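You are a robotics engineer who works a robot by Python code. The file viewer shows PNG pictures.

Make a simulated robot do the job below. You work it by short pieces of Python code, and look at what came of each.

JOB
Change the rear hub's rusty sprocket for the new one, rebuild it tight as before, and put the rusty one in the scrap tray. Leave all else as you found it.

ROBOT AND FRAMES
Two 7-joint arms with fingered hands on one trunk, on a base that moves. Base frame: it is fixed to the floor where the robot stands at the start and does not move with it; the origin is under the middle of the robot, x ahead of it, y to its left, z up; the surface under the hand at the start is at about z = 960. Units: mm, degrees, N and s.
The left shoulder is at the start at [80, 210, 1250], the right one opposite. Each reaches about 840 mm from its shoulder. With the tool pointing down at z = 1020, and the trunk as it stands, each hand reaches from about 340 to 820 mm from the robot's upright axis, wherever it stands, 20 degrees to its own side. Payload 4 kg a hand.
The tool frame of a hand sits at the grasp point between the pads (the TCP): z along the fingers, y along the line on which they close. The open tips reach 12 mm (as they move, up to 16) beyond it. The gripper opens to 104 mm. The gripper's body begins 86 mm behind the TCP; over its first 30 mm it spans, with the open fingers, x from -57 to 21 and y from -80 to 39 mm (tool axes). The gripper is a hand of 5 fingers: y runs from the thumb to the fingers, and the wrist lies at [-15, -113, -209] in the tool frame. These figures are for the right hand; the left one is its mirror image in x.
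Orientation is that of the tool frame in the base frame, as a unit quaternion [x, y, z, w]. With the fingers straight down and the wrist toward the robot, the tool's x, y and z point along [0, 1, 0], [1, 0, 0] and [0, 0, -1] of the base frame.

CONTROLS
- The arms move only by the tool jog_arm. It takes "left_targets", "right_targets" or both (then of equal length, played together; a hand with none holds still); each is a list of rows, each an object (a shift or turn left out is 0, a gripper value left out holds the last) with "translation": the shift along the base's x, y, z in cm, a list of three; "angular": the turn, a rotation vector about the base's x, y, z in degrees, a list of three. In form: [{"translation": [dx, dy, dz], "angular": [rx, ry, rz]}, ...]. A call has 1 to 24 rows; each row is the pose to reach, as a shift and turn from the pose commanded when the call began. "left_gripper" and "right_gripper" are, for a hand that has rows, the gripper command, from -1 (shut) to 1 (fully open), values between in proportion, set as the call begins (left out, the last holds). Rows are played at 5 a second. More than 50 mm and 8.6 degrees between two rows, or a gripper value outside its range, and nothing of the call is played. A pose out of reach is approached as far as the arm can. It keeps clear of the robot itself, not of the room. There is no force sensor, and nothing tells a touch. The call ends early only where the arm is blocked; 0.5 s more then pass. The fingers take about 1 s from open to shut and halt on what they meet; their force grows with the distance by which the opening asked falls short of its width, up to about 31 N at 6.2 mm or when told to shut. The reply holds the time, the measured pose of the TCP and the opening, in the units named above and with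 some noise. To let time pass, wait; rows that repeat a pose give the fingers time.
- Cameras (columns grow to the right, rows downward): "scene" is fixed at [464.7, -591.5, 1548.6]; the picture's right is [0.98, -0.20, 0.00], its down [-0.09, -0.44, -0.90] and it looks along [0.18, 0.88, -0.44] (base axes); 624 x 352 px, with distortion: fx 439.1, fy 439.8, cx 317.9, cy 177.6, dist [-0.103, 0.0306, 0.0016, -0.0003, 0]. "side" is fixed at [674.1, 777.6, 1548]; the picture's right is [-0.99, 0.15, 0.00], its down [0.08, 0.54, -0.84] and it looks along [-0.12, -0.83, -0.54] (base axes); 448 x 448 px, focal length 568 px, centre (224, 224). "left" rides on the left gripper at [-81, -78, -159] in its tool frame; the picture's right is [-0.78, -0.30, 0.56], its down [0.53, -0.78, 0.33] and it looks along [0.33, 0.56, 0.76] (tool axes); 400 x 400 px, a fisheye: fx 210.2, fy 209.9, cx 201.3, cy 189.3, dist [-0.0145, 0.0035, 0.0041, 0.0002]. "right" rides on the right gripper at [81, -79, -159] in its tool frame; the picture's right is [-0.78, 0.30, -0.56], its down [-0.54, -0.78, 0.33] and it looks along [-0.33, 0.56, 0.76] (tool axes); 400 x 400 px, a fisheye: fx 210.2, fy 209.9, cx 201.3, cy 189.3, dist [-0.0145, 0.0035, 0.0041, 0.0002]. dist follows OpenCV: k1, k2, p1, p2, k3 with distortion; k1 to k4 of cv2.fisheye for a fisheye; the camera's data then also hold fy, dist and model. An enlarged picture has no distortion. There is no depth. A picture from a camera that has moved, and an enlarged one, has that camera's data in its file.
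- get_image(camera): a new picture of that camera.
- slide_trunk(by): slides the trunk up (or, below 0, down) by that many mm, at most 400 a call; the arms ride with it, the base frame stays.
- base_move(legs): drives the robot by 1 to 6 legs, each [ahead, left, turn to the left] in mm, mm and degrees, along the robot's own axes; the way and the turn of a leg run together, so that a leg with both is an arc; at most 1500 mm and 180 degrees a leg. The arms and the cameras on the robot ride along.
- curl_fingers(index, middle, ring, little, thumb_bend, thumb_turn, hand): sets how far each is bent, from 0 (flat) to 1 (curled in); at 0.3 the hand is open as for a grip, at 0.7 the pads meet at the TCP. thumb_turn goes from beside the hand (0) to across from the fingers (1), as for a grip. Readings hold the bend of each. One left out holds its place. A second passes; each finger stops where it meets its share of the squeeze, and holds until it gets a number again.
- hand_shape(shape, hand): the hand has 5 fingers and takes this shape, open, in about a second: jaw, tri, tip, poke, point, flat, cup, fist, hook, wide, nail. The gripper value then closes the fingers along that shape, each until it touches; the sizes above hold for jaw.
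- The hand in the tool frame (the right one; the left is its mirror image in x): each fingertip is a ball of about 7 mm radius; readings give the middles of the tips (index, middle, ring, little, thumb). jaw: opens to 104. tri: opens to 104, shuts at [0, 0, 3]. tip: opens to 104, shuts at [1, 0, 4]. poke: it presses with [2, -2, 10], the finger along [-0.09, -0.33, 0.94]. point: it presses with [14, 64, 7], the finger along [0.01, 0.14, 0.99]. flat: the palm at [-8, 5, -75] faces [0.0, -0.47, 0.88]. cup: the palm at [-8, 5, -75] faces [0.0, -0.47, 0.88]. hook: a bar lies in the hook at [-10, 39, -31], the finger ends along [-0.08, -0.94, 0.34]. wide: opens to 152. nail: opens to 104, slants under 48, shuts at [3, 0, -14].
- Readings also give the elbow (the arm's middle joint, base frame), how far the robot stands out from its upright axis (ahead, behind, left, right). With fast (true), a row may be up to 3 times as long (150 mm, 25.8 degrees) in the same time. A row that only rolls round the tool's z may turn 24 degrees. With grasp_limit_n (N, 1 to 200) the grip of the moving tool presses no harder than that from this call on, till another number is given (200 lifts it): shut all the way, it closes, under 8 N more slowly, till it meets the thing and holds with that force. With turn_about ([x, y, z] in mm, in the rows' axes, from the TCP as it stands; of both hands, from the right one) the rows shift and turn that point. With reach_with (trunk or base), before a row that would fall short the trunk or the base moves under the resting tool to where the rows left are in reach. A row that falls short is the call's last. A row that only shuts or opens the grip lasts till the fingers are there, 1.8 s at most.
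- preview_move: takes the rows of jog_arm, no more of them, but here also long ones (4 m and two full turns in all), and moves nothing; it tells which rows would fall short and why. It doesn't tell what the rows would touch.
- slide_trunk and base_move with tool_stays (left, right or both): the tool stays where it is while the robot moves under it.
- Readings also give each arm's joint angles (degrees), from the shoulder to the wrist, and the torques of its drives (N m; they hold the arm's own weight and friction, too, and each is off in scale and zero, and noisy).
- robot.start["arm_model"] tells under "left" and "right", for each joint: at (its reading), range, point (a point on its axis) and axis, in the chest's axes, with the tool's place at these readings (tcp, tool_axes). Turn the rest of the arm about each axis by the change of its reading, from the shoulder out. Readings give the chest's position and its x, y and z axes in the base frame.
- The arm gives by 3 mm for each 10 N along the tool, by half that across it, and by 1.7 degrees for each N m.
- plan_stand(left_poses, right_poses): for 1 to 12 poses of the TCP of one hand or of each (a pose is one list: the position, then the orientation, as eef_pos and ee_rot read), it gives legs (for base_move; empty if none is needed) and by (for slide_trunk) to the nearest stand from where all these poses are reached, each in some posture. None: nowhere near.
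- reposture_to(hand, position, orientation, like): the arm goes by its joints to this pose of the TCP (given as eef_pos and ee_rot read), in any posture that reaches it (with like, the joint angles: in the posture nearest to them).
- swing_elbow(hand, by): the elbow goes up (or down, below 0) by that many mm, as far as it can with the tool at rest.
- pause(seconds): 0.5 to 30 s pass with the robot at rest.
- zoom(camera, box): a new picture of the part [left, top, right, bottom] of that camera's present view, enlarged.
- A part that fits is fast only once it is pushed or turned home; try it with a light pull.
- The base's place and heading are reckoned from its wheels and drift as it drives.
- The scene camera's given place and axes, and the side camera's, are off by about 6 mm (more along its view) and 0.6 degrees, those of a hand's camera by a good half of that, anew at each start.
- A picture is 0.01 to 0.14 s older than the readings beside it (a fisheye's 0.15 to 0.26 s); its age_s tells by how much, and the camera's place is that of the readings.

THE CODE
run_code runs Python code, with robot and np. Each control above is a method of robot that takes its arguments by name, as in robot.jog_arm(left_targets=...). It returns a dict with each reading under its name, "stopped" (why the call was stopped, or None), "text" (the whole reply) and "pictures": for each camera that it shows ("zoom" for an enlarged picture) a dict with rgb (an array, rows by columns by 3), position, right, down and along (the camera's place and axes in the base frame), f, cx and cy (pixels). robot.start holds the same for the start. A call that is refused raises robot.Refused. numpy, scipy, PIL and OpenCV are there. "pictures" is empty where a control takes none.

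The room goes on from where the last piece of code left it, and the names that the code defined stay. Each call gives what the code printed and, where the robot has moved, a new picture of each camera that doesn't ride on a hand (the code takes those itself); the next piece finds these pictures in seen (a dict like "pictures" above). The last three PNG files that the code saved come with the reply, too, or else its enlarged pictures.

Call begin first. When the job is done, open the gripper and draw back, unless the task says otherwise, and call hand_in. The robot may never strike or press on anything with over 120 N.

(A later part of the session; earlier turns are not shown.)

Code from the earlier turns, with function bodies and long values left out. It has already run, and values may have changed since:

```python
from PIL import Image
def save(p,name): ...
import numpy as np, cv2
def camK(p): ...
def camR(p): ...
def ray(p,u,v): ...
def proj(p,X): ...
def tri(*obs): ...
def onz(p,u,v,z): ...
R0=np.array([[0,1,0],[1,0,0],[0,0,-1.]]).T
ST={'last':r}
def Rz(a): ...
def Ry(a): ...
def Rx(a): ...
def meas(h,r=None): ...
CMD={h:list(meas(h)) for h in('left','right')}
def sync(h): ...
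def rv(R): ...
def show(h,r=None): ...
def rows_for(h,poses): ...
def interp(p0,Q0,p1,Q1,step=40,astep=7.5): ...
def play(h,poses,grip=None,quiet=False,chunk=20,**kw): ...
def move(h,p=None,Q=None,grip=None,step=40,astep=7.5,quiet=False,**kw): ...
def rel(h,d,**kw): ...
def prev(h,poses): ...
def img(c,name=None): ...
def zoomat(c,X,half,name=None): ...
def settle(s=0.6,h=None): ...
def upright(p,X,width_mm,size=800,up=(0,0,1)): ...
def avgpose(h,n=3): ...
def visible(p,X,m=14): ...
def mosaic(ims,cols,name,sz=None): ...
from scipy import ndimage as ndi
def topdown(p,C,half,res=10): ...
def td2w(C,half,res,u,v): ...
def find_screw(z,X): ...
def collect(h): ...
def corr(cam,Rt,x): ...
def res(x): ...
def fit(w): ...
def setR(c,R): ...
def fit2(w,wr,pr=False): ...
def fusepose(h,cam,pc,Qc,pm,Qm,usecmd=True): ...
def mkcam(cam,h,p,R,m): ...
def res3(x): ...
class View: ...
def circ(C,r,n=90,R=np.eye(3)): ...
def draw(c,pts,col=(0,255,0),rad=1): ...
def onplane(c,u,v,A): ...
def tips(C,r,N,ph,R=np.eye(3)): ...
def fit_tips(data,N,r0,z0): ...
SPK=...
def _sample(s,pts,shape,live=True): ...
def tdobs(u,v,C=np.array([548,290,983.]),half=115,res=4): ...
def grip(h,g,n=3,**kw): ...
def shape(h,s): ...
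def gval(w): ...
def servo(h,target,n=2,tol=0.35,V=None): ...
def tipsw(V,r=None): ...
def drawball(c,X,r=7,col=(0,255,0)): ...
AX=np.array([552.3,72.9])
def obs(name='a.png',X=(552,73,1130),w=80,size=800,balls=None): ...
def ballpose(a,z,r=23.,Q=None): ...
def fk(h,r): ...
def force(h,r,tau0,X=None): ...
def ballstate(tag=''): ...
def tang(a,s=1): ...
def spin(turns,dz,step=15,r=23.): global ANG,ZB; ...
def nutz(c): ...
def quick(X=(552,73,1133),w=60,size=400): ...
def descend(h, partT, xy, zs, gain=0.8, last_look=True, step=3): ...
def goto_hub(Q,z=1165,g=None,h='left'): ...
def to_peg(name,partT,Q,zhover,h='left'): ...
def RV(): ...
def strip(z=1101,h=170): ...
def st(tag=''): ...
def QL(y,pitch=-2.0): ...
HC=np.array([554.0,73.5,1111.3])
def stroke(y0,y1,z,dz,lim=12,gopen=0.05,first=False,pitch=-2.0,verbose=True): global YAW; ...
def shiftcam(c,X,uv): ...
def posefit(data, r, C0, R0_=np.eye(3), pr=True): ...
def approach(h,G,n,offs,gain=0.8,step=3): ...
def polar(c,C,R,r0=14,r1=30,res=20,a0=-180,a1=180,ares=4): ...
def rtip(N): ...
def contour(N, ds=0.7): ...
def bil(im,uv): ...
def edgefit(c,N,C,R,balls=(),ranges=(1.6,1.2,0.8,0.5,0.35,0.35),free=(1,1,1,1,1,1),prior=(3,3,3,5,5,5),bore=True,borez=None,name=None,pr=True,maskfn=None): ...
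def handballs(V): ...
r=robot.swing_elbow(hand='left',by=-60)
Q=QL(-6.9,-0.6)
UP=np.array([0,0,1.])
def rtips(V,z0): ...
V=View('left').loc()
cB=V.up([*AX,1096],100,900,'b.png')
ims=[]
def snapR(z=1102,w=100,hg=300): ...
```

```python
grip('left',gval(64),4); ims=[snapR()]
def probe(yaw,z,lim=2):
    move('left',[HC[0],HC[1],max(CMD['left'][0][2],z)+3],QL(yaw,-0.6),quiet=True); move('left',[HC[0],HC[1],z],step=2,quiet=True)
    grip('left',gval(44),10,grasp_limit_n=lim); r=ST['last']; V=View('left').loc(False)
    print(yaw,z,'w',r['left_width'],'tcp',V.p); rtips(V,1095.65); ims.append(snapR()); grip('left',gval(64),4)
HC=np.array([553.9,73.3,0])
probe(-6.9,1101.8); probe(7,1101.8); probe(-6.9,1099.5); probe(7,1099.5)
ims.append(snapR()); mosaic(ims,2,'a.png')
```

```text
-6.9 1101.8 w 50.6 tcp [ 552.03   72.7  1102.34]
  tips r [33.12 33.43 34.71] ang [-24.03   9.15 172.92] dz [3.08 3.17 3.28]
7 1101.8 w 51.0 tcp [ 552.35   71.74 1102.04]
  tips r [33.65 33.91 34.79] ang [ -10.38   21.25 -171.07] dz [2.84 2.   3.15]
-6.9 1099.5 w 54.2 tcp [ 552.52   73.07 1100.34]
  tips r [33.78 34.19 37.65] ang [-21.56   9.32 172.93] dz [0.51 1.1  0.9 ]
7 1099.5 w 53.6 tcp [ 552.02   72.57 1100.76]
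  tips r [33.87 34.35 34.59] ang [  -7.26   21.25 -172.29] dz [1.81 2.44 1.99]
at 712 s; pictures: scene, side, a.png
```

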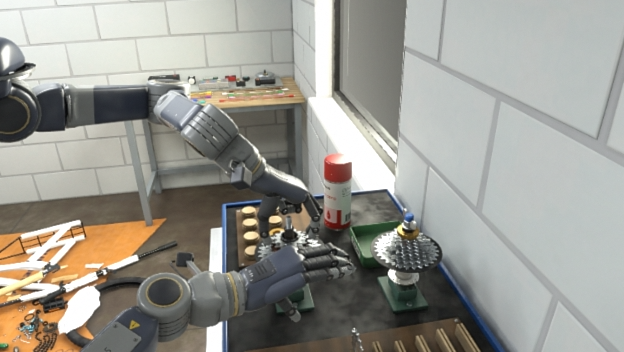

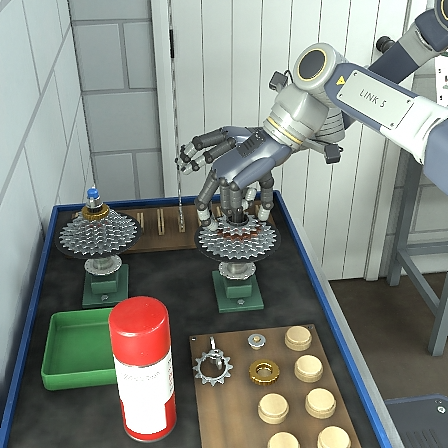

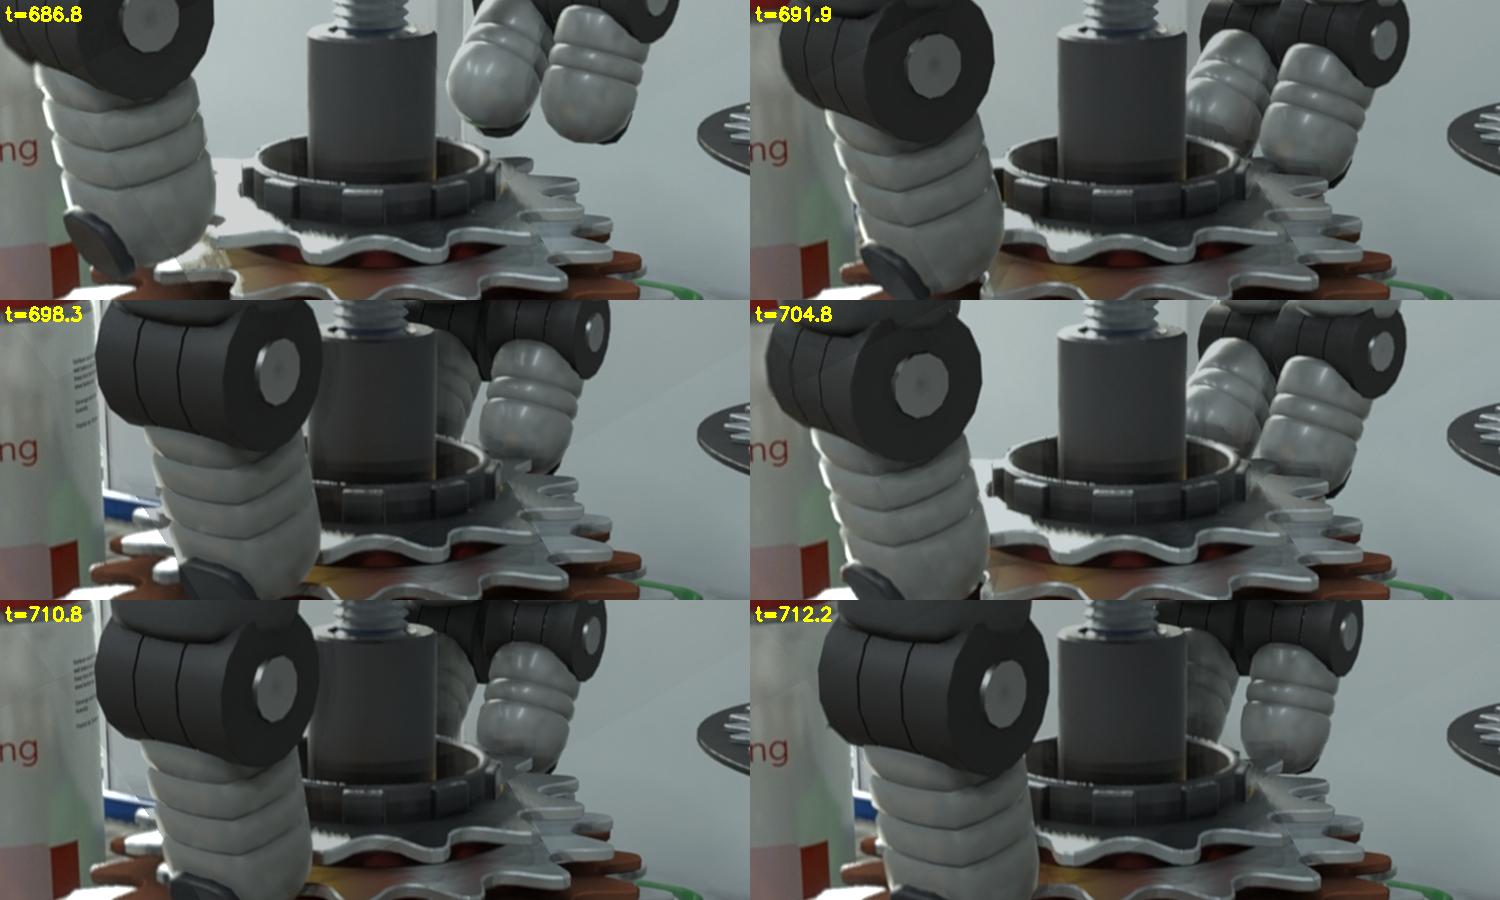

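```python
move('left',[HC[0],HC[1],1105],QL(0,0),step=3,quiet=True); move('left',[HC[0],HC[1],1101.0],step=2,quiet=True)
grip('left',gval(57),3,grasp_limit_n=3); grip('left',gval(40),6,grasp_limit_n=3); st('closed'); ims=[snapR()]
rel('left',[0,0,4],step=1.4,quiet=True); st(); ims.append(snapR())
rel('left',[0,0,4],step=1.4,quiet=True); st(); ims.append(snapR())
for k in range(5):
    if ST['last']['left_width']<43: break
    settle(2); st('hold'); ims.append(snapR())
mosaic(ims,2,'a.png')
```

```text
closed pos [ 552.    72.2 1101.7] err [-1.9 -1.1  0.7] rot [-0.16  0.   -0.16] w 50.3 [[-9.3, 32.1, 4.1], [8.6, 33.0, 3.4], [0.1, -33.7, 3.2]] F [ 0.01 -0.21  1.99] t7 -0.01
 pos [ 551.8   73.3 1106.2] err [-2.1  0.   1.2] rot [-0.16  0.   -0.16] w 44.9 [[-9.4, 28.7, 4.0], [8.7, 30.0, 4.4], [0.1, -29.2, 2.7]] F [ 0.46 -0.27  2.36] t7 -0.07
 pos [ 552.2   72.6 1109. ] err [-1.7 -0.7  0. ] rot [-0.16  0.   -0.16] w 39.8 [[-8.0, 26.7, 3.9], [9.3, 28.9, 4.8], [-0.6, -26.9, 2.6]] F [ 1.72 -0.24 -0.61] t7 0.01
at 719 s; pictures: scene, side, a.png
```

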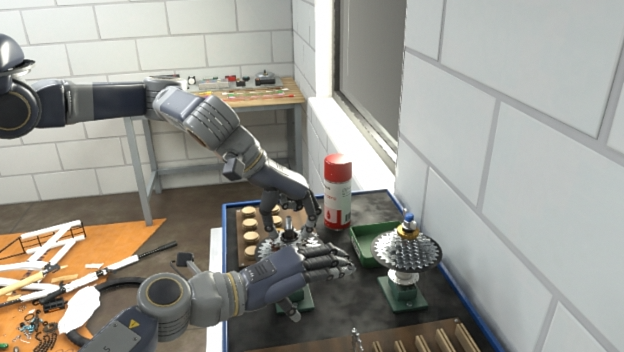

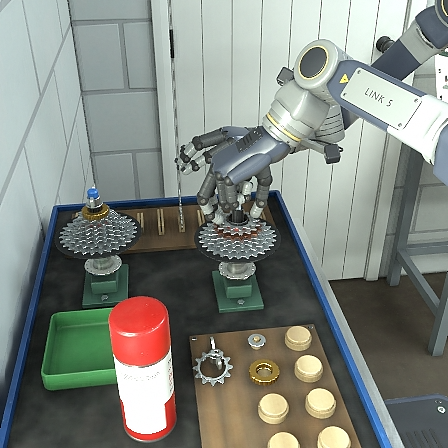

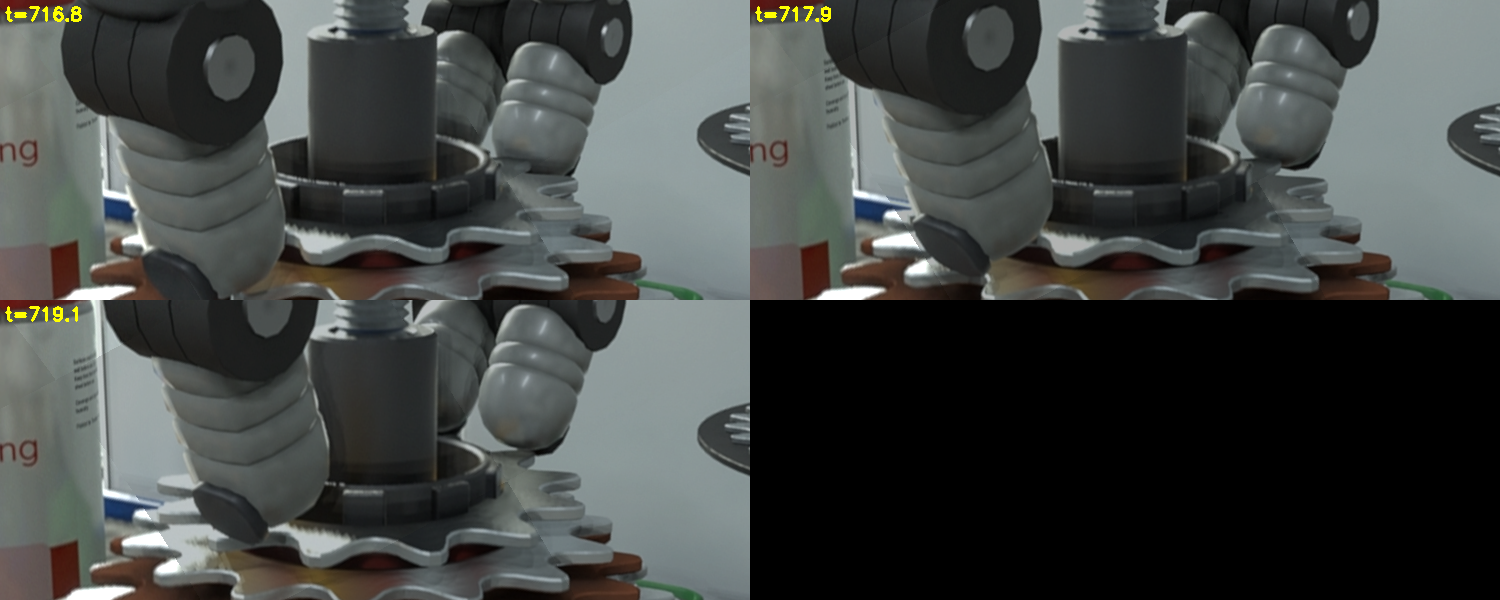

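```python
grip('left',gval(64),4)
move('left',[HC[0],HC[1],1108],QL(-58,0),step=3,quiet=True); move('left',[HC[0],HC[1],1100.0],step=2,quiet=True)
grip('left',gval(57),3,grasp_limit_n=3); grip('left',gval(40),6,grasp_limit_n=3); st('closed')
V=View('left').loc(); rtips(V,1095.65)
v=RV(); c=v.up([*AX,1100],100,1400,hgt=700)
def fixR(c):
    # shift the picture's centre so that the sleeve's edges and its top meet the model
    g=c['rgb'].astype(float).mean(2); ppm=c['f']/np.linalg.norm(c['position']-[*AX,1112])
    u0,v0=proj(c,[[*AX,1113.5]])[0]; row=g[int(v0-1.5*ppm):int(v0+1.5*ppm)].mean(0); d=np.gradient(ndi.gaussian_filter1d(row,1.0))
    s_=np.arange(-2.5*ppm,2.5*ppm,0.25); sc=[-np.interp(u0+s-8.5*ppm,np.arange(len(d)),d)+np.interp(u0+s+8.5*ppm,np.arange(len(d)),d) for s in s_]
    du=s_[np.argmax(sc)]; c['cx']+=du; print('fixR du mm',round(du/ppm,2)); return c
fixR(c)
for X in tipsw(V)[[0,1]]: drawball(c,X)
drawball(c,tipsw(V)[4],8)
for N in(13,15,17): draw(c,circ([*AX,SPK[N]['z']+0.85],rtip(N)-1.8,120),(255,0,0))
draw(c,circ([*AX,1117.8],8.5,40),(255,255,0)); save(c,'a.png')
```

```text
closed pos [ 551.5   72.6 1101.7] err [-2.4 -0.7  1.7] rot [-0.25  0.05  0.27] w 51.5 [[-9.2, 31.4, 4.1], [9.8, 33.0, 5.1], [0.4, -34.2, 3.2]] F [ 1.18  1.41 -0.14] t7 -0.01
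left loc ['r1', 'r2', 'p1', 'p2'] shift [ 0.59 -0.49 -0.11 -0.02 -0.03  0.05] res 0.8048337621508602 tcp [ 552.54   72.58 1101.22]
  tips r [33.11 34.83 33.79] ang [-73.89 -41.42 121.49] dz [1.6  0.56 2.26]
fixR du mm -0.17
at 727 s; pictures: scene, side, a.png
```

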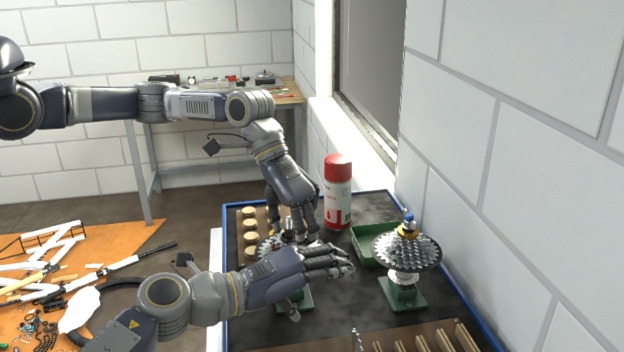

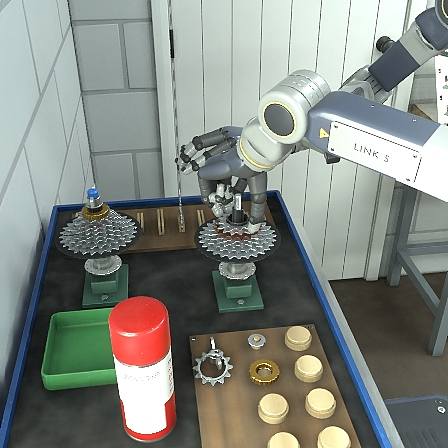

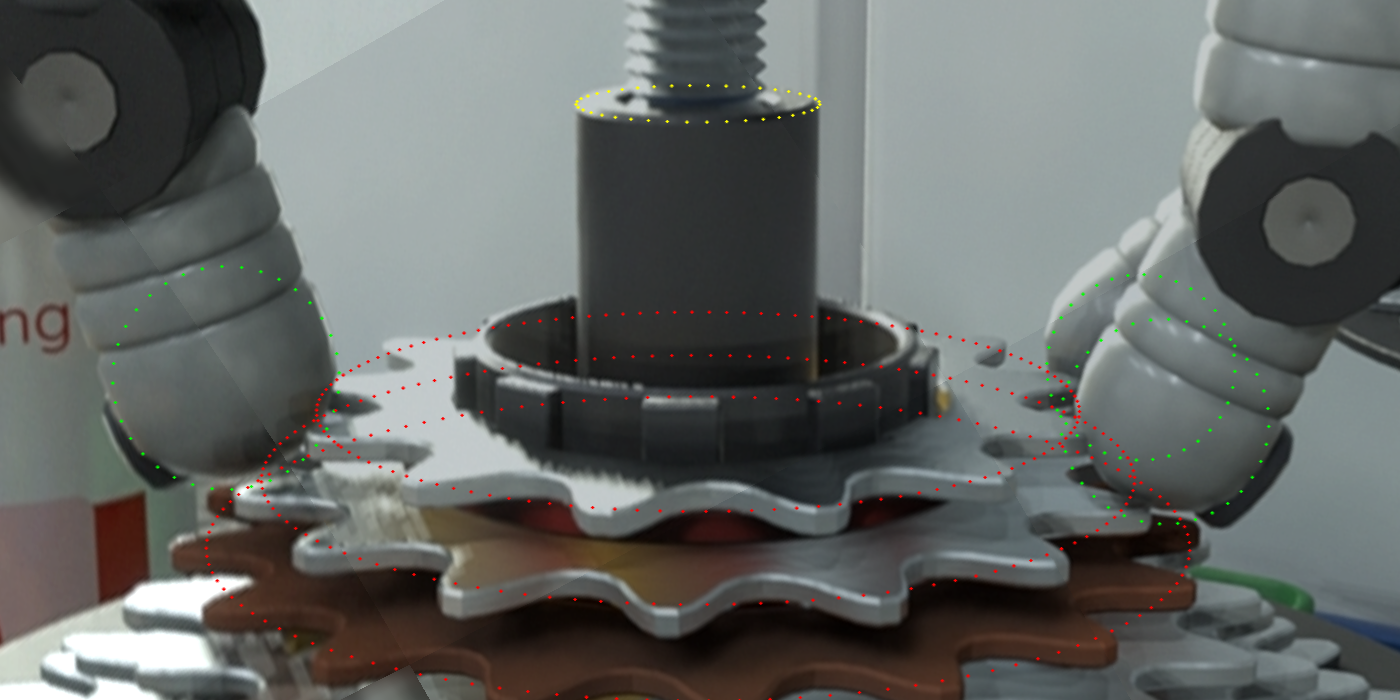

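```python
grip('left',-1,3,grasp_limit_n=10); st('10N'); ims=[snapR(hg=350)]
rel('left',[0,0,8],step=4,quiet=True); st(); ims.append(snapR(hg=350))
for k in range(4):
    if ST['last']['left_width']<43: break
    settle(1.5); st('hold'); ims.append(snapR(hg=350))
if ST['last']['left_width']<43: grip('left',gval(64),3); ims.append(snapR(hg=350))
mosaic(ims,2,'a.png')
```

```text
10N pos [ 552.2   71.5 1102.9] err [-1.7 -1.8  2.9] rot [-0.14  0.08  0.27] w 48.2 [[-8.8, 30.7, 4.2], [9.7, 32.1, 4.2], [0.1, -33.5, 3.2]] F [1.38 0.9  1.49] t7 -0.02
 pos [ 553.    72.9 1107.4] err [-0.9 -0.4 -0.6] rot [-0.14  0.08  0.27] w 41.2 [[-8.9, 24.9, 2.8], [9.7, 29.2, 4.0], [0.5, -26.2, 3.0]] F [ 1.52  1.37 -3.1 ] t7 0.01
at 731 s; pictures: scene, side, a.png
```

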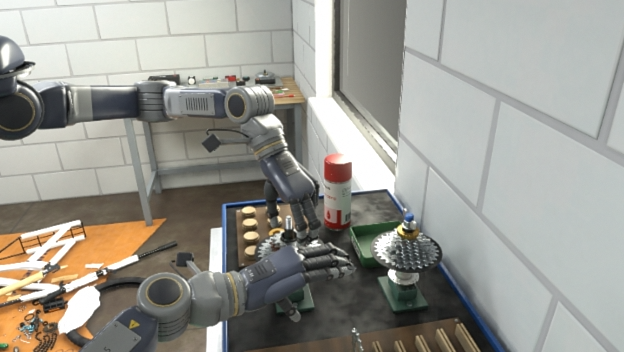

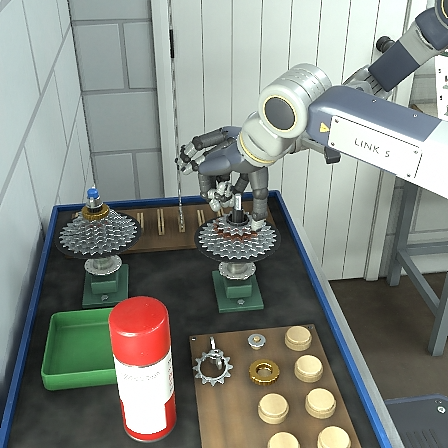

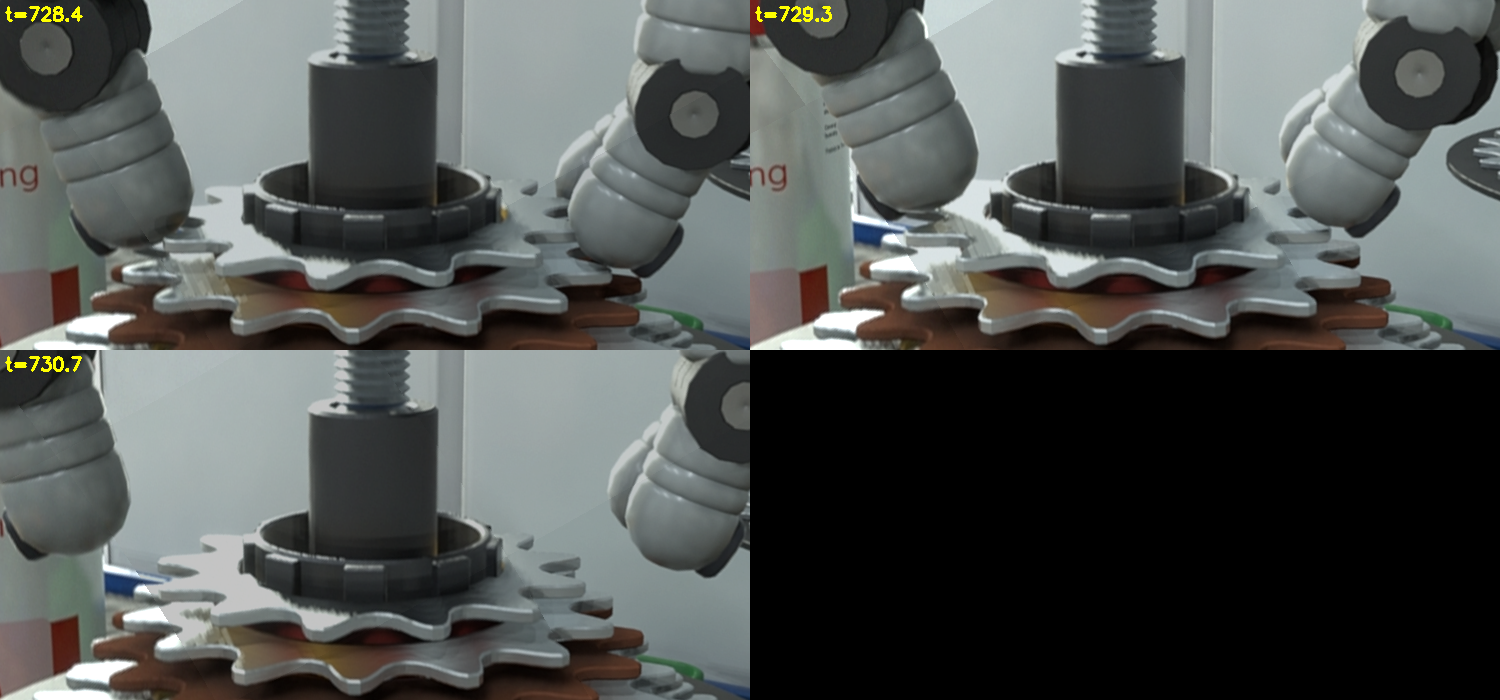

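```python
move('left',[HC[0],HC[1],1180],step=10,quiet=True)
def curl(h,**k):
    r=robot.curl_fingers(hand=h,**k); ST['last']=r; return np.array(r[h+'_fingertips'])
grip('left',gval(62),3,grasp_limit_n=3); print(ST['last']['left_bend'],ST['last']['left_fingertips'])
for b in(0.8,0.76,0.72,0.68):
    ft=curl('left',ring=b); settle(0.5); print('ring',b,ST['last']['left_fingertips'],ST['last']['left_bend'])
for b in(0.45,0.5,0.55):
    ft=curl('left',index=b,middle=b,thumb_bend=b); settle(0.5); print('imt',b,ST['last']['left_fingertips'],ST['last']['left_bend'],ST['last']['left_width'])
p,R=meas('left'); c=RV().up(p+[0,0,10],120,800,'a.png',hgt=500)
```

```text
[0.46, 0.46, 0.95, 0.96, 0.47, 0.99] [[-8.0, 37.5, 3.5], [8.4, 37.6, 3.9], [25.1, -7.0, -55.8], [35.8, -8.0, -61.4], [-0.1, -38.6, 2.5]]
ring 0.8 [[-8.0, 37.5, 3.5], [8.4, 37.6, 3.9], [25.3, -7.8, -50.7], [35.8, -8.0, -61.4], [-0.1, -38.6, 2.5]] [0.46, 0.46, 0.92, 0.96, 0.47, 0.99]
ring 0.76 [[-8.0, 37.5, 3.5], [8.4, 37.6, 3.9], [23.6, -7.9, -44.3], [35.8, -8.0, -61.4], [-0.1, -38.6, 2.5]] [0.46, 0.46, 0.89, 0.96, 0.47, 0.99]
ring 0.72 [[-8.0, 37.5, 3.5], [8.4, 37.6, 3.9], [25.7, -7.2, -40.4], [35.8, -8.0, -61.4], [-0.1, -38.6, 2.5]] [0.46, 0.46, 0.87, 0.96, 0.47, 0.99]
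ring 0.68 [[-8.0, 37.5, 3.5], [8.4, 37.6, 3.9], [24.7, -4.6, -33.3], [35.8, -8.0, -61.4], [-0.1, -38.6, 2.5]] [0.46, 0.46, 0.84, 0.96, 0.47, 0.99]
imt 0.45 [[-5.9, 38.8, 3.8], [11.1, 38.7, 3.9], [25.3, -3.8, -28.9], [35.8, -8.0, -61.4], [-0.3, -40.6, 2.6]] [0.46, 0.45, 0.82, 0.96, 0.46, 1.0] 64.3
imt 0.5 [[-5.2, 33.4, 4.1], [10.8, 33.3, 4.3], [24.8, -4.6, -25.2], [35.8, -8.0, -61.4], [-0.8, -33.8, 3.0]] [0.5, 0.5, 0.8, 0.96, 0.5, 0.99] 52.8
imt 0.55 [[-6.0, 27.5, 4.2], [11.6, 27.3, 3.2], [26.0, -3.5, -20.4], [35.8, -8.0, -61.4], [-1.7, -28.2, 3.0]] [0.54, 0.55, 0.78, 0.96, 0.54, 1.0] 41.5
at 745 s; pictures: scene, side, a.png
```

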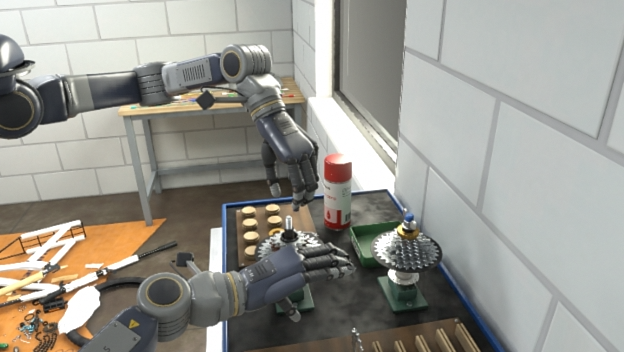

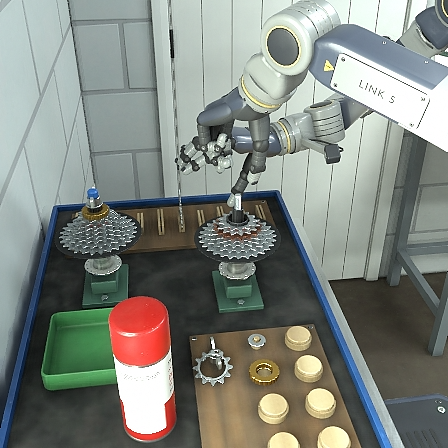

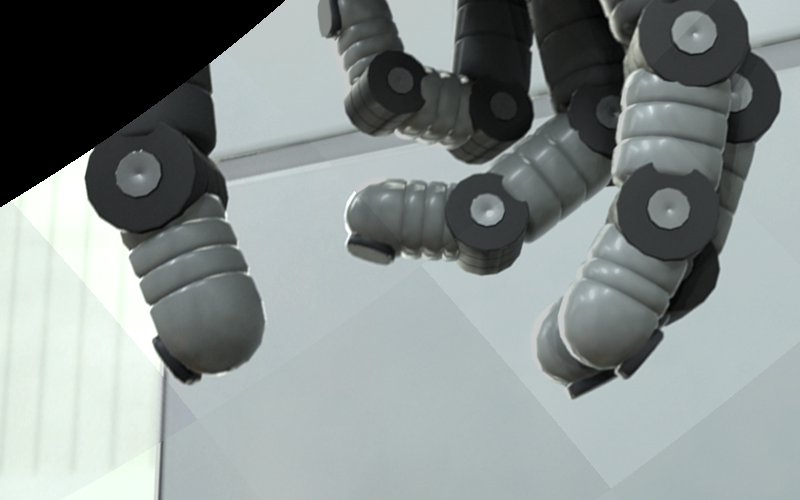

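```python
play('left',[tuple(CMD['left'])],quiet=True,grasp_limit_n=30)
for b in(0.76,0.74,0.72,0.70,0.66):
    ft=curl('left',ring=b); settle(1.0); print('ring',b,ST['last']['left_fingertips'],ST['last']['left_bend'])
ft=curl('left',ring=0.72,index=0.46,middle=0.46,thumb_bend=0.46); settle(1); print(ST['last']['left_fingertips'],ST['last']['left_bend'])
p,R=meas('left'); c=RV().up(p+[0,0,10],120,800,'a.png',hgt=500)
```

```text
ring 0.76 [[-6.1, 26.2, 4.2], [11.6, 27.3, 3.2], [25.4, -4.6, -10.9], [35.8, -8.0, -61.4], [-1.7, -28.2, 3.0]] [0.55, 0.55, 0.76, 0.96, 0.54, 1.0]
ring 0.74 [[-6.1, 26.2, 4.2], [11.6, 27.3, 3.2], [25.8, -0.7, -6.7], [35.8, -8.0, -61.4], [-1.7, -28.2, 3.0]] [0.55, 0.55, 0.74, 0.96, 0.54, 1.0]
ring 0.72 [[-6.1, 26.2, 4.2], [11.6, 27.3, 3.2], [26.7, 1.8, -3.7], [35.8, -8.0, -61.4], [-1.7, -28.2, 3.0]] [0.55, 0.55, 0.72, 0.96, 0.54, 1.0]
ring 0.7 [[-6.1, 26.2, 4.2], [11.6, 27.3, 3.2], [27.1, 6.9, 0.3], [35.8, -8.0, -61.4], [-1.7, -28.2, 3.0]] [0.55, 0.55, 0.7, 0.96, 0.54, 1.0]
ring 0.66 [[-6.1, 26.2, 4.2], [11.6, 27.3, 3.2], [27.7, 13.6, -0.2], [35.8, -8.0, -61.4], [-1.7, -28.2, 3.0]] [0.55, 0.55, 0.66, 0.96, 0.54, 1.0]
[[-6.2, 37.9, 4.0], [11.1, 37.8, 3.7], [26.8, 3.2, -2.7], [35.8, -8.0, -61.4], [0.2, -39.2, 3.3]] [0.46, 0.46, 0.72, 0.96, 0.47, 1.0]
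at 758 s; pictures: scene, side, a.png
```

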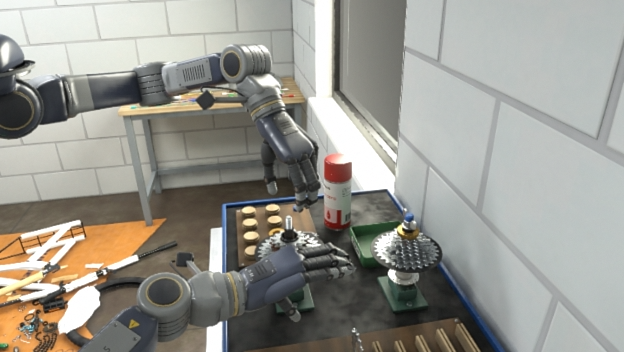

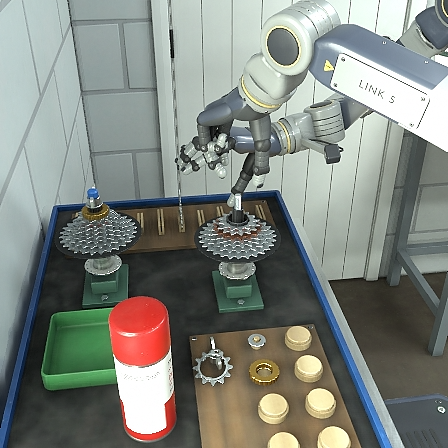

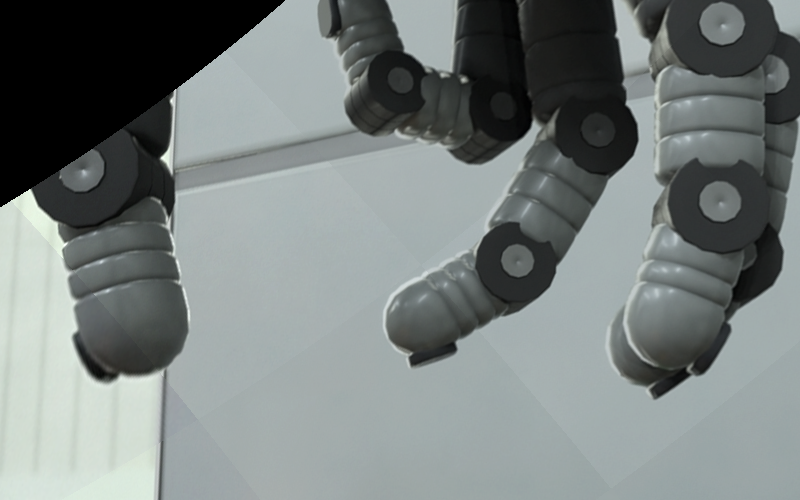

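```python
ft=curl('left',ring=0.735,index=0.44,middle=0.44,thumb_bend=0.45); settle(1); print(ST['last']['left_fingertips'])
def tiltpose(N,psi,th,xc=2.0,zmid=2.4,rp=20.5):
    Q=QL(psi,0)@Ry(-th); e=QL(psi,0)[:,0]; n=-Q[:,2]
    Pv=np.array([*AX,SPK[N]['z']-0.875])+rp*e; Cm=Pv-rp*Q[:,0]+0.875*n
    return Cm-xc*Q[:,0]+zmid*n,Q,Cm
G,Q,Cm=tiltpose(13,-58,20); print(G,Cm)
move('left',G+[1.7,0.4,62],Q,step=10,astep=4,quiet=True); 
c=RV().up([*AX,1135],130,800,'a.png',hgt=600)
move('left',G+[1.7,0.4,25],step=6,quiet=True)
V=approach('left',G,UP,[12,5],step=3)
c=RV().up([*AX,1108],110,1100,'b.png',hgt=700); cB=V.up([*AX,1098],100,800,'c.png')
```

```text
[[-5.8, 41.0, 3.5], [11.4, 41.5, 3.3], [26.1, 0.0, -5.0], [35.8, -8.0, -61.4], [0.1, -39.8, 3.8]]
[ 552.7    73.15 1105.55] [ 553.6    73.71 1102.61]
 at [ 552.68   73.37 1130.23] n 5 lat [ 0.03 -0.21  0.  ] ax -12.68
 at [ 551.74   72.37 1117.54] n 5 lat [0.96 0.78 0.  ] ax -6.99
 end [ 552.95   72.39 1111.39] off [ 0.24 -0.76  0.85] cmd-true [ 2.25  1.62 -0.52]
at 767 s; pictures: scene, side, a.png, b.png, c.png
```

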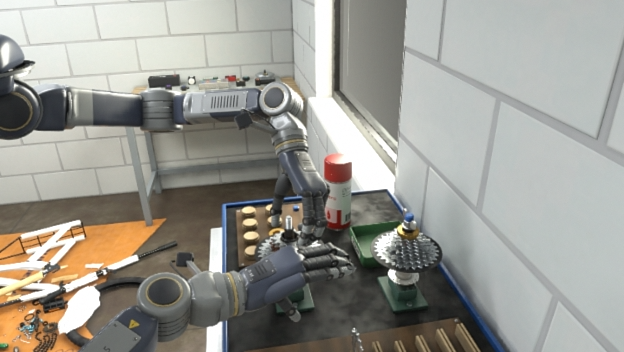

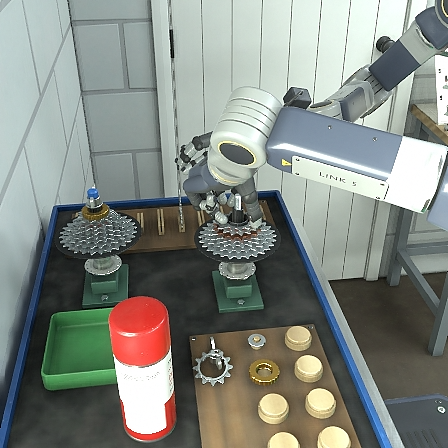

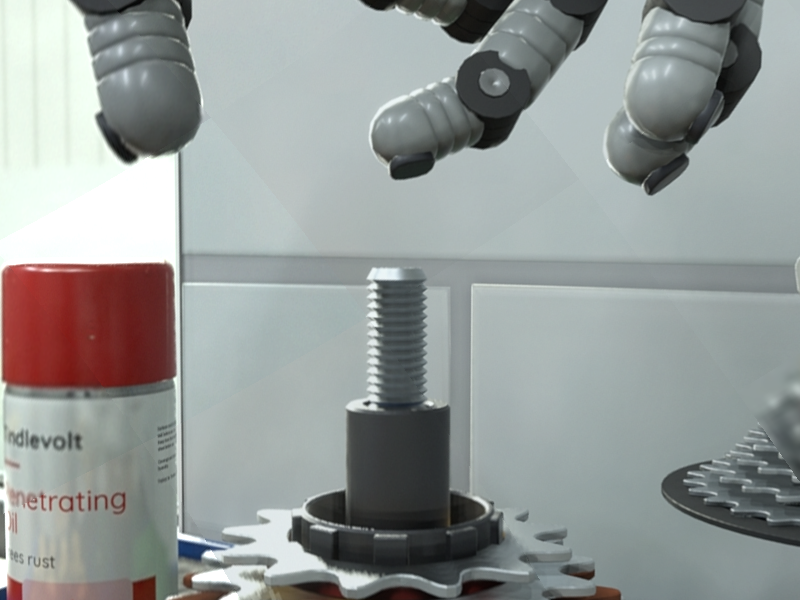

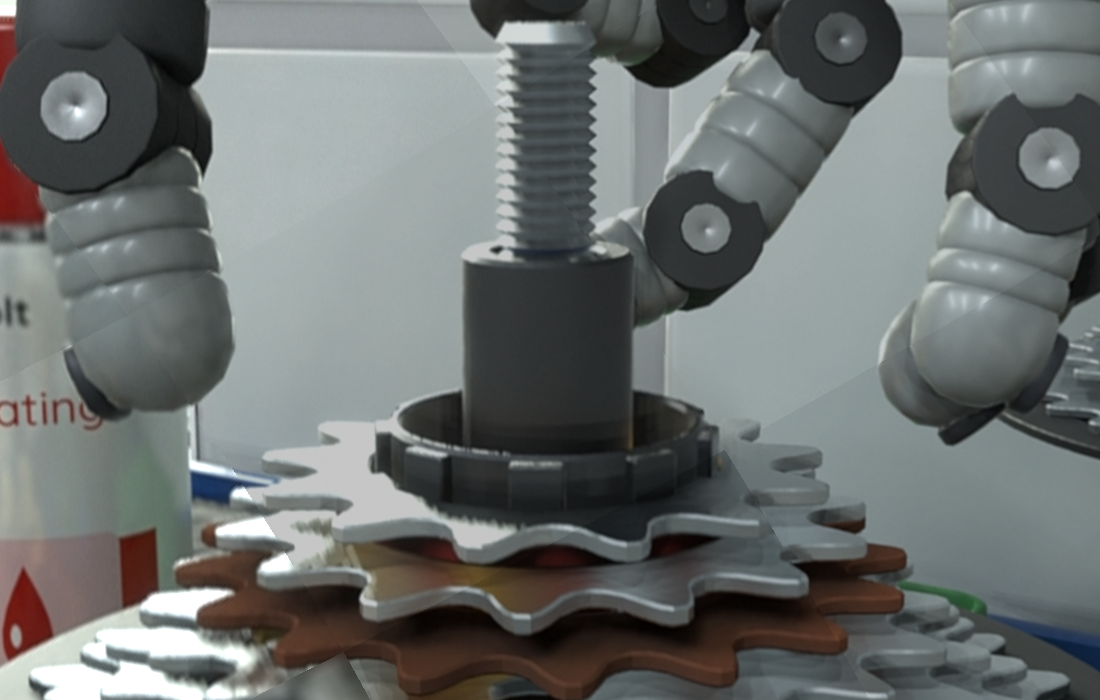

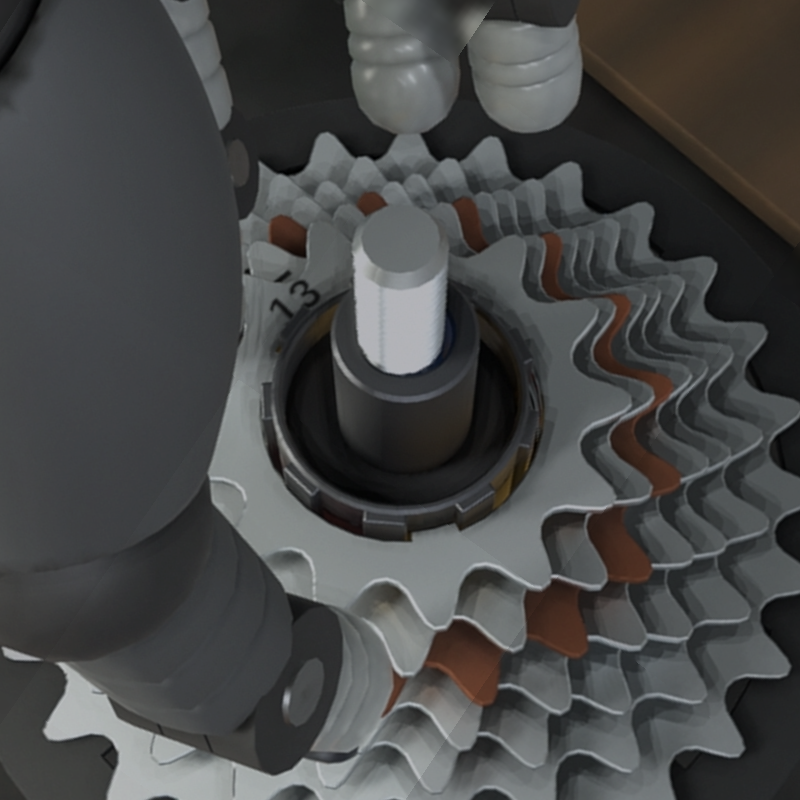

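```python
tau0=np.array(ST['last']['left_joint torques']); ims=[]
rel('left',[-0.2,0.6,-3],step=1.5,quiet=True); st(); ims.append(snapR(1103,110,350))
for k in range(3):
    rel('left',[0,0,-1.3],step=1.3,quiet=True); st(); ims.append(snapR(1103,110,350))
mosaic(ims,2,'a.png')
```

```text
pos [ 553.    73.2 1108.6] err [-2.   -1.41  0.73] rot [-0.06  0.1  -0.06] w 66.1 [[-5.8, 41.0, 3.5], [11.4, 41.5, 3.3], [0.1, -39.8, 3.8]] F [-0.26  0.12  0.99] t7 -0.06
 pos [ 554.4   75.  1106.8] err [-0.6   0.39  0.23] rot [-0.04 -0.01 -0.17] w 66.1 [[-5.8, 41.0, 3.5], [11.4, 41.5, 3.3], [0.1, -39.8, 3.8]] F [0.33 0.34 0.91] t7 -0.07
 pos [ 554.5   74.8 1106.5] err [-0.5   0.19  1.23] rot [-0.04 -0.01 -0.17] w 66.2 [[-5.8, 41.0, 3.5], [11.4, 41.5, 3.3], [0.1, -39.8, 3.8]] F [0.67 0.37 2.52] t7 -0.04
 pos [ 554.5   75.1 1104.6] err [-0.5   0.49  0.63] rot [ 0.01 -0.11 -0.05] w 66.2 [[-5.8, 41.0, 3.5], [11.4, 41.5, 3.3], [0.1, -39.8, 3.8]] F [1.9  0.38 2.69] t7 -0.01
at 771 s; pictures: scene, side, a.png
```

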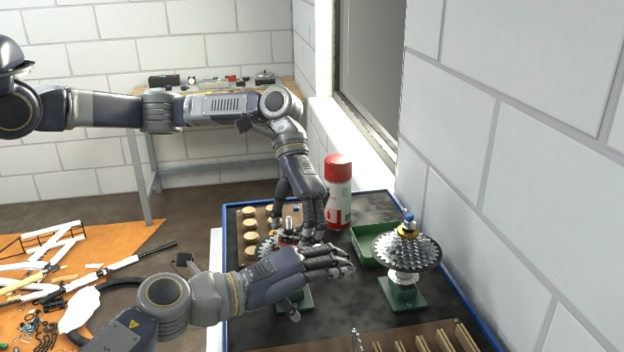

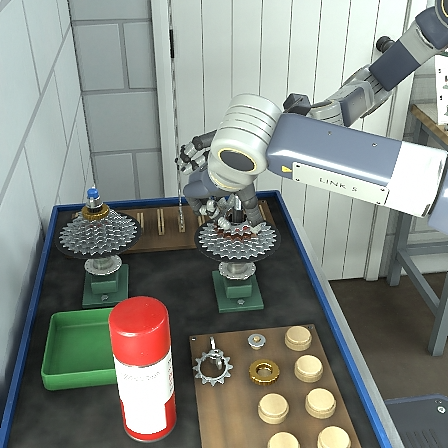

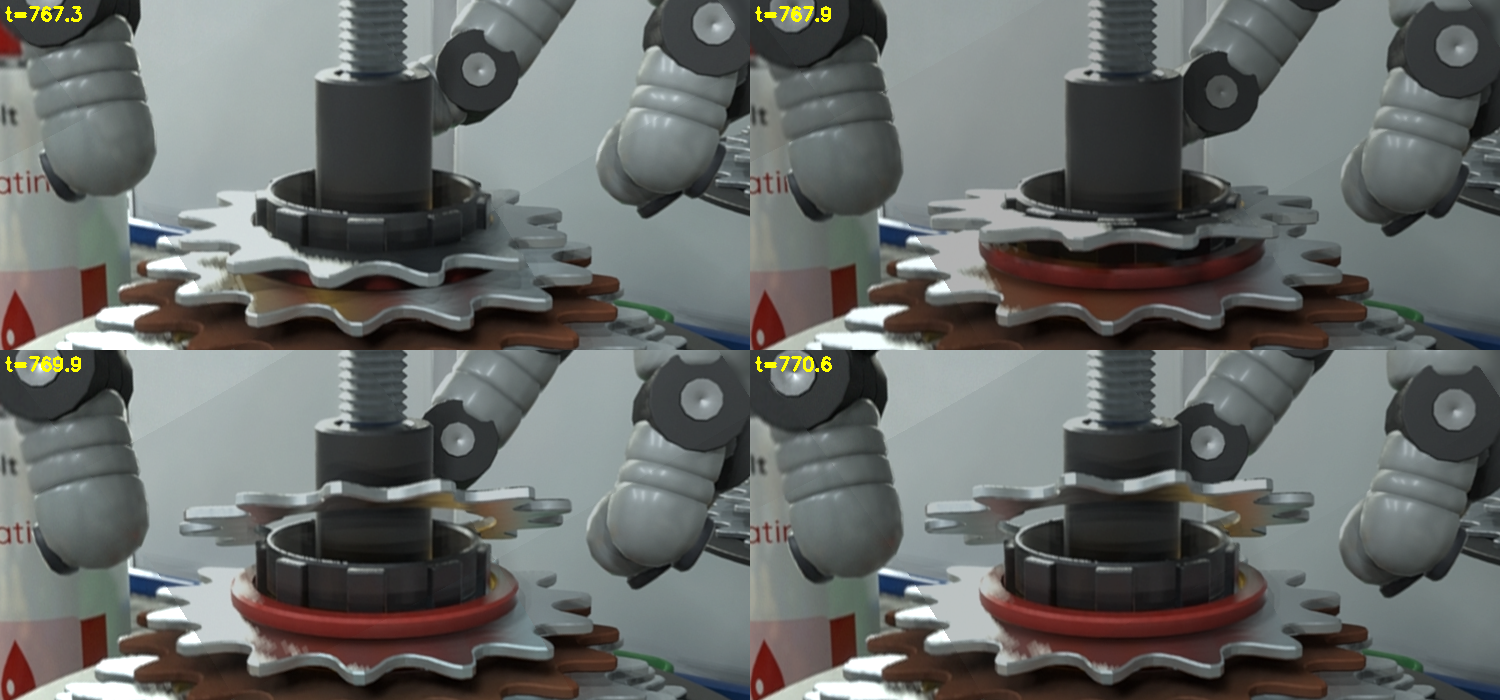

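```python
rel('left',[-0.4,0.3,0.8],quiet=True,grasp_limit_n=10); st()
curl('left',index=0.48,middle=0.48,thumb_bend=0.47); st(); ims=[snapR(1103,110,350)]
play('left',[tuple(CMD['left'])],quiet=True,grasp_limit_n=4)
curl('left',index=0.53,middle=0.53,thumb_bend=0.52); st(); ims.append(snapR(1103,110,350))
settle(1); st(); ims.append(snapR(1103,110,350)); print(ST['last']['left_bend'])
mosaic(ims,2,'a.png')
V=View('left',wait=0).loc(); cB=V.up([*AX,1103],90,800,'c.png')
```

```text
pos [ 552.5   75.2 1106. ] err [-2.1   0.29  1.23] rot [-0.01 -0.12 -0.16] w 66.2 [[-5.8, 41.0, 3.5], [11.4, 41.5, 3.3], [0.1, -39.8, 3.8]] F [0.19 0.32 0.49] t7 -0.05
 pos [ 552.6   75.2 1106.1] err [-2.    0.29  1.33] rot [-0.01 -0.12 -0.16] w 59.4 [[-6.5, 35.6, 3.4], [11.0, 36.5, 3.7], [0.1, -37.6, 4.0]] F [0.52 0.13 0.76] t7 0.0
 pos [ 552.1   74.1 1105.4] err [-2.5  -0.81  0.63] rot [-0.01 -0.12 -0.16] w 48.5 [[-7.2, 32.4, 3.3], [11.2, 33.2, 4.5], [-1.1, -31.1, 2.9]] F [0.85 0.06 1.84] t7 0.01
 pos [ 552.1   74.  1105.3] err [-2.5  -0.91  0.53] rot [-0.01 -0.12 -0.16] w 48.5 [[-7.2, 32.4, 3.3], [11.2, 33.2, 4.5], [-1.1, -31.1, 2.9]] F [0.71 0.49 2.53] t7 -0.02
[0.51, 0.5, 0.73, 0.96, 0.53, 1.0]
left loc ['r1', 'r2', 'p1', 'p2'] shift [ 0.25  0.22 -0.22  0.06 -0.01 -0.03] res 1.0681283582387906 tcp [ 552.43   74.76 1105.13]
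at 776 s; pictures: scene, side, a.png, c.png
```

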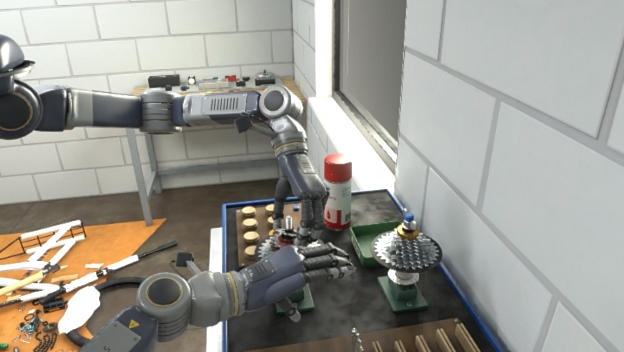

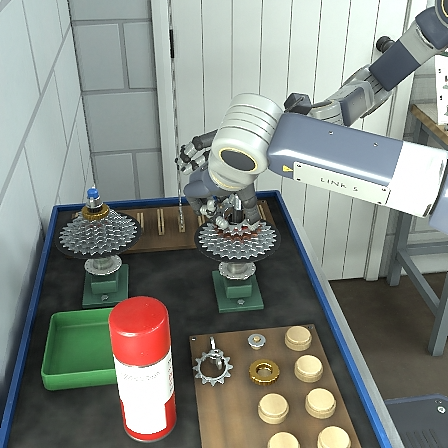

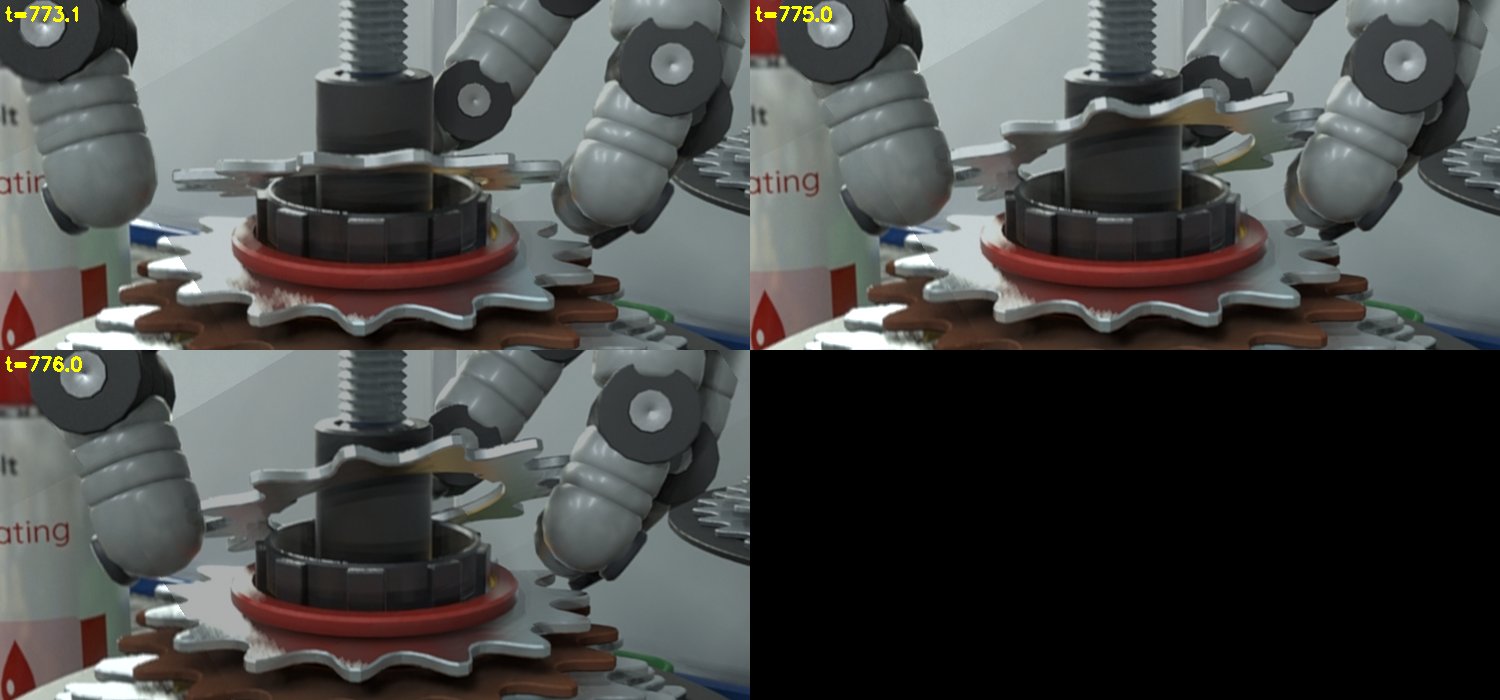

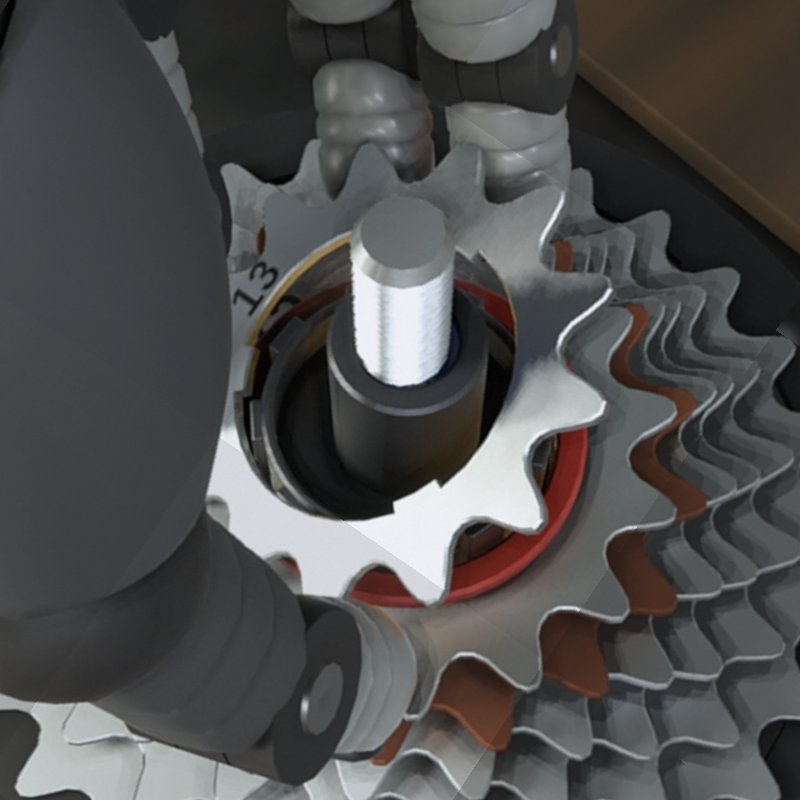

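```python
import time,inspect
V=View('left').loc(False); print(V.p,rv(V.R@R0.T)); rtips(V,1095.65); print(V.r['left_fingertips'])
cL=V.up([*AX,1100],90,700); 
a=snapR(1102,100,400)
save(cL,'a.png'); Image.fromarray(a).save('b.png')
print(SPK)
```

```text
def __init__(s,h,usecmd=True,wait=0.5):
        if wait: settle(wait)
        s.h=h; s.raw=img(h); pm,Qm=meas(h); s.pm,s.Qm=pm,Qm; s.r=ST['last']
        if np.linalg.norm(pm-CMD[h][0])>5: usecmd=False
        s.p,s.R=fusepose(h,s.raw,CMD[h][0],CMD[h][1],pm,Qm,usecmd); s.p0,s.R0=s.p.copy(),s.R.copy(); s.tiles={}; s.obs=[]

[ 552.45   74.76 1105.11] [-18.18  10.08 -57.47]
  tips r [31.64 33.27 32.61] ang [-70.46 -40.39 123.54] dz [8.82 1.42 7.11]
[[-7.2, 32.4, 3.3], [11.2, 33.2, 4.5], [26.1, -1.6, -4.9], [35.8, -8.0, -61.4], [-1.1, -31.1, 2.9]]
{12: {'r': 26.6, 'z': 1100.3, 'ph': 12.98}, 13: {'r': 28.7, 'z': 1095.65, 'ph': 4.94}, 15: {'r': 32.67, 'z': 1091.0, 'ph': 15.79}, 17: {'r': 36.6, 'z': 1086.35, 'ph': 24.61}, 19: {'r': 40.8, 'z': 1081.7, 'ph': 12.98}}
at 777 s; pictures: scene, side, a.png, b.png
```

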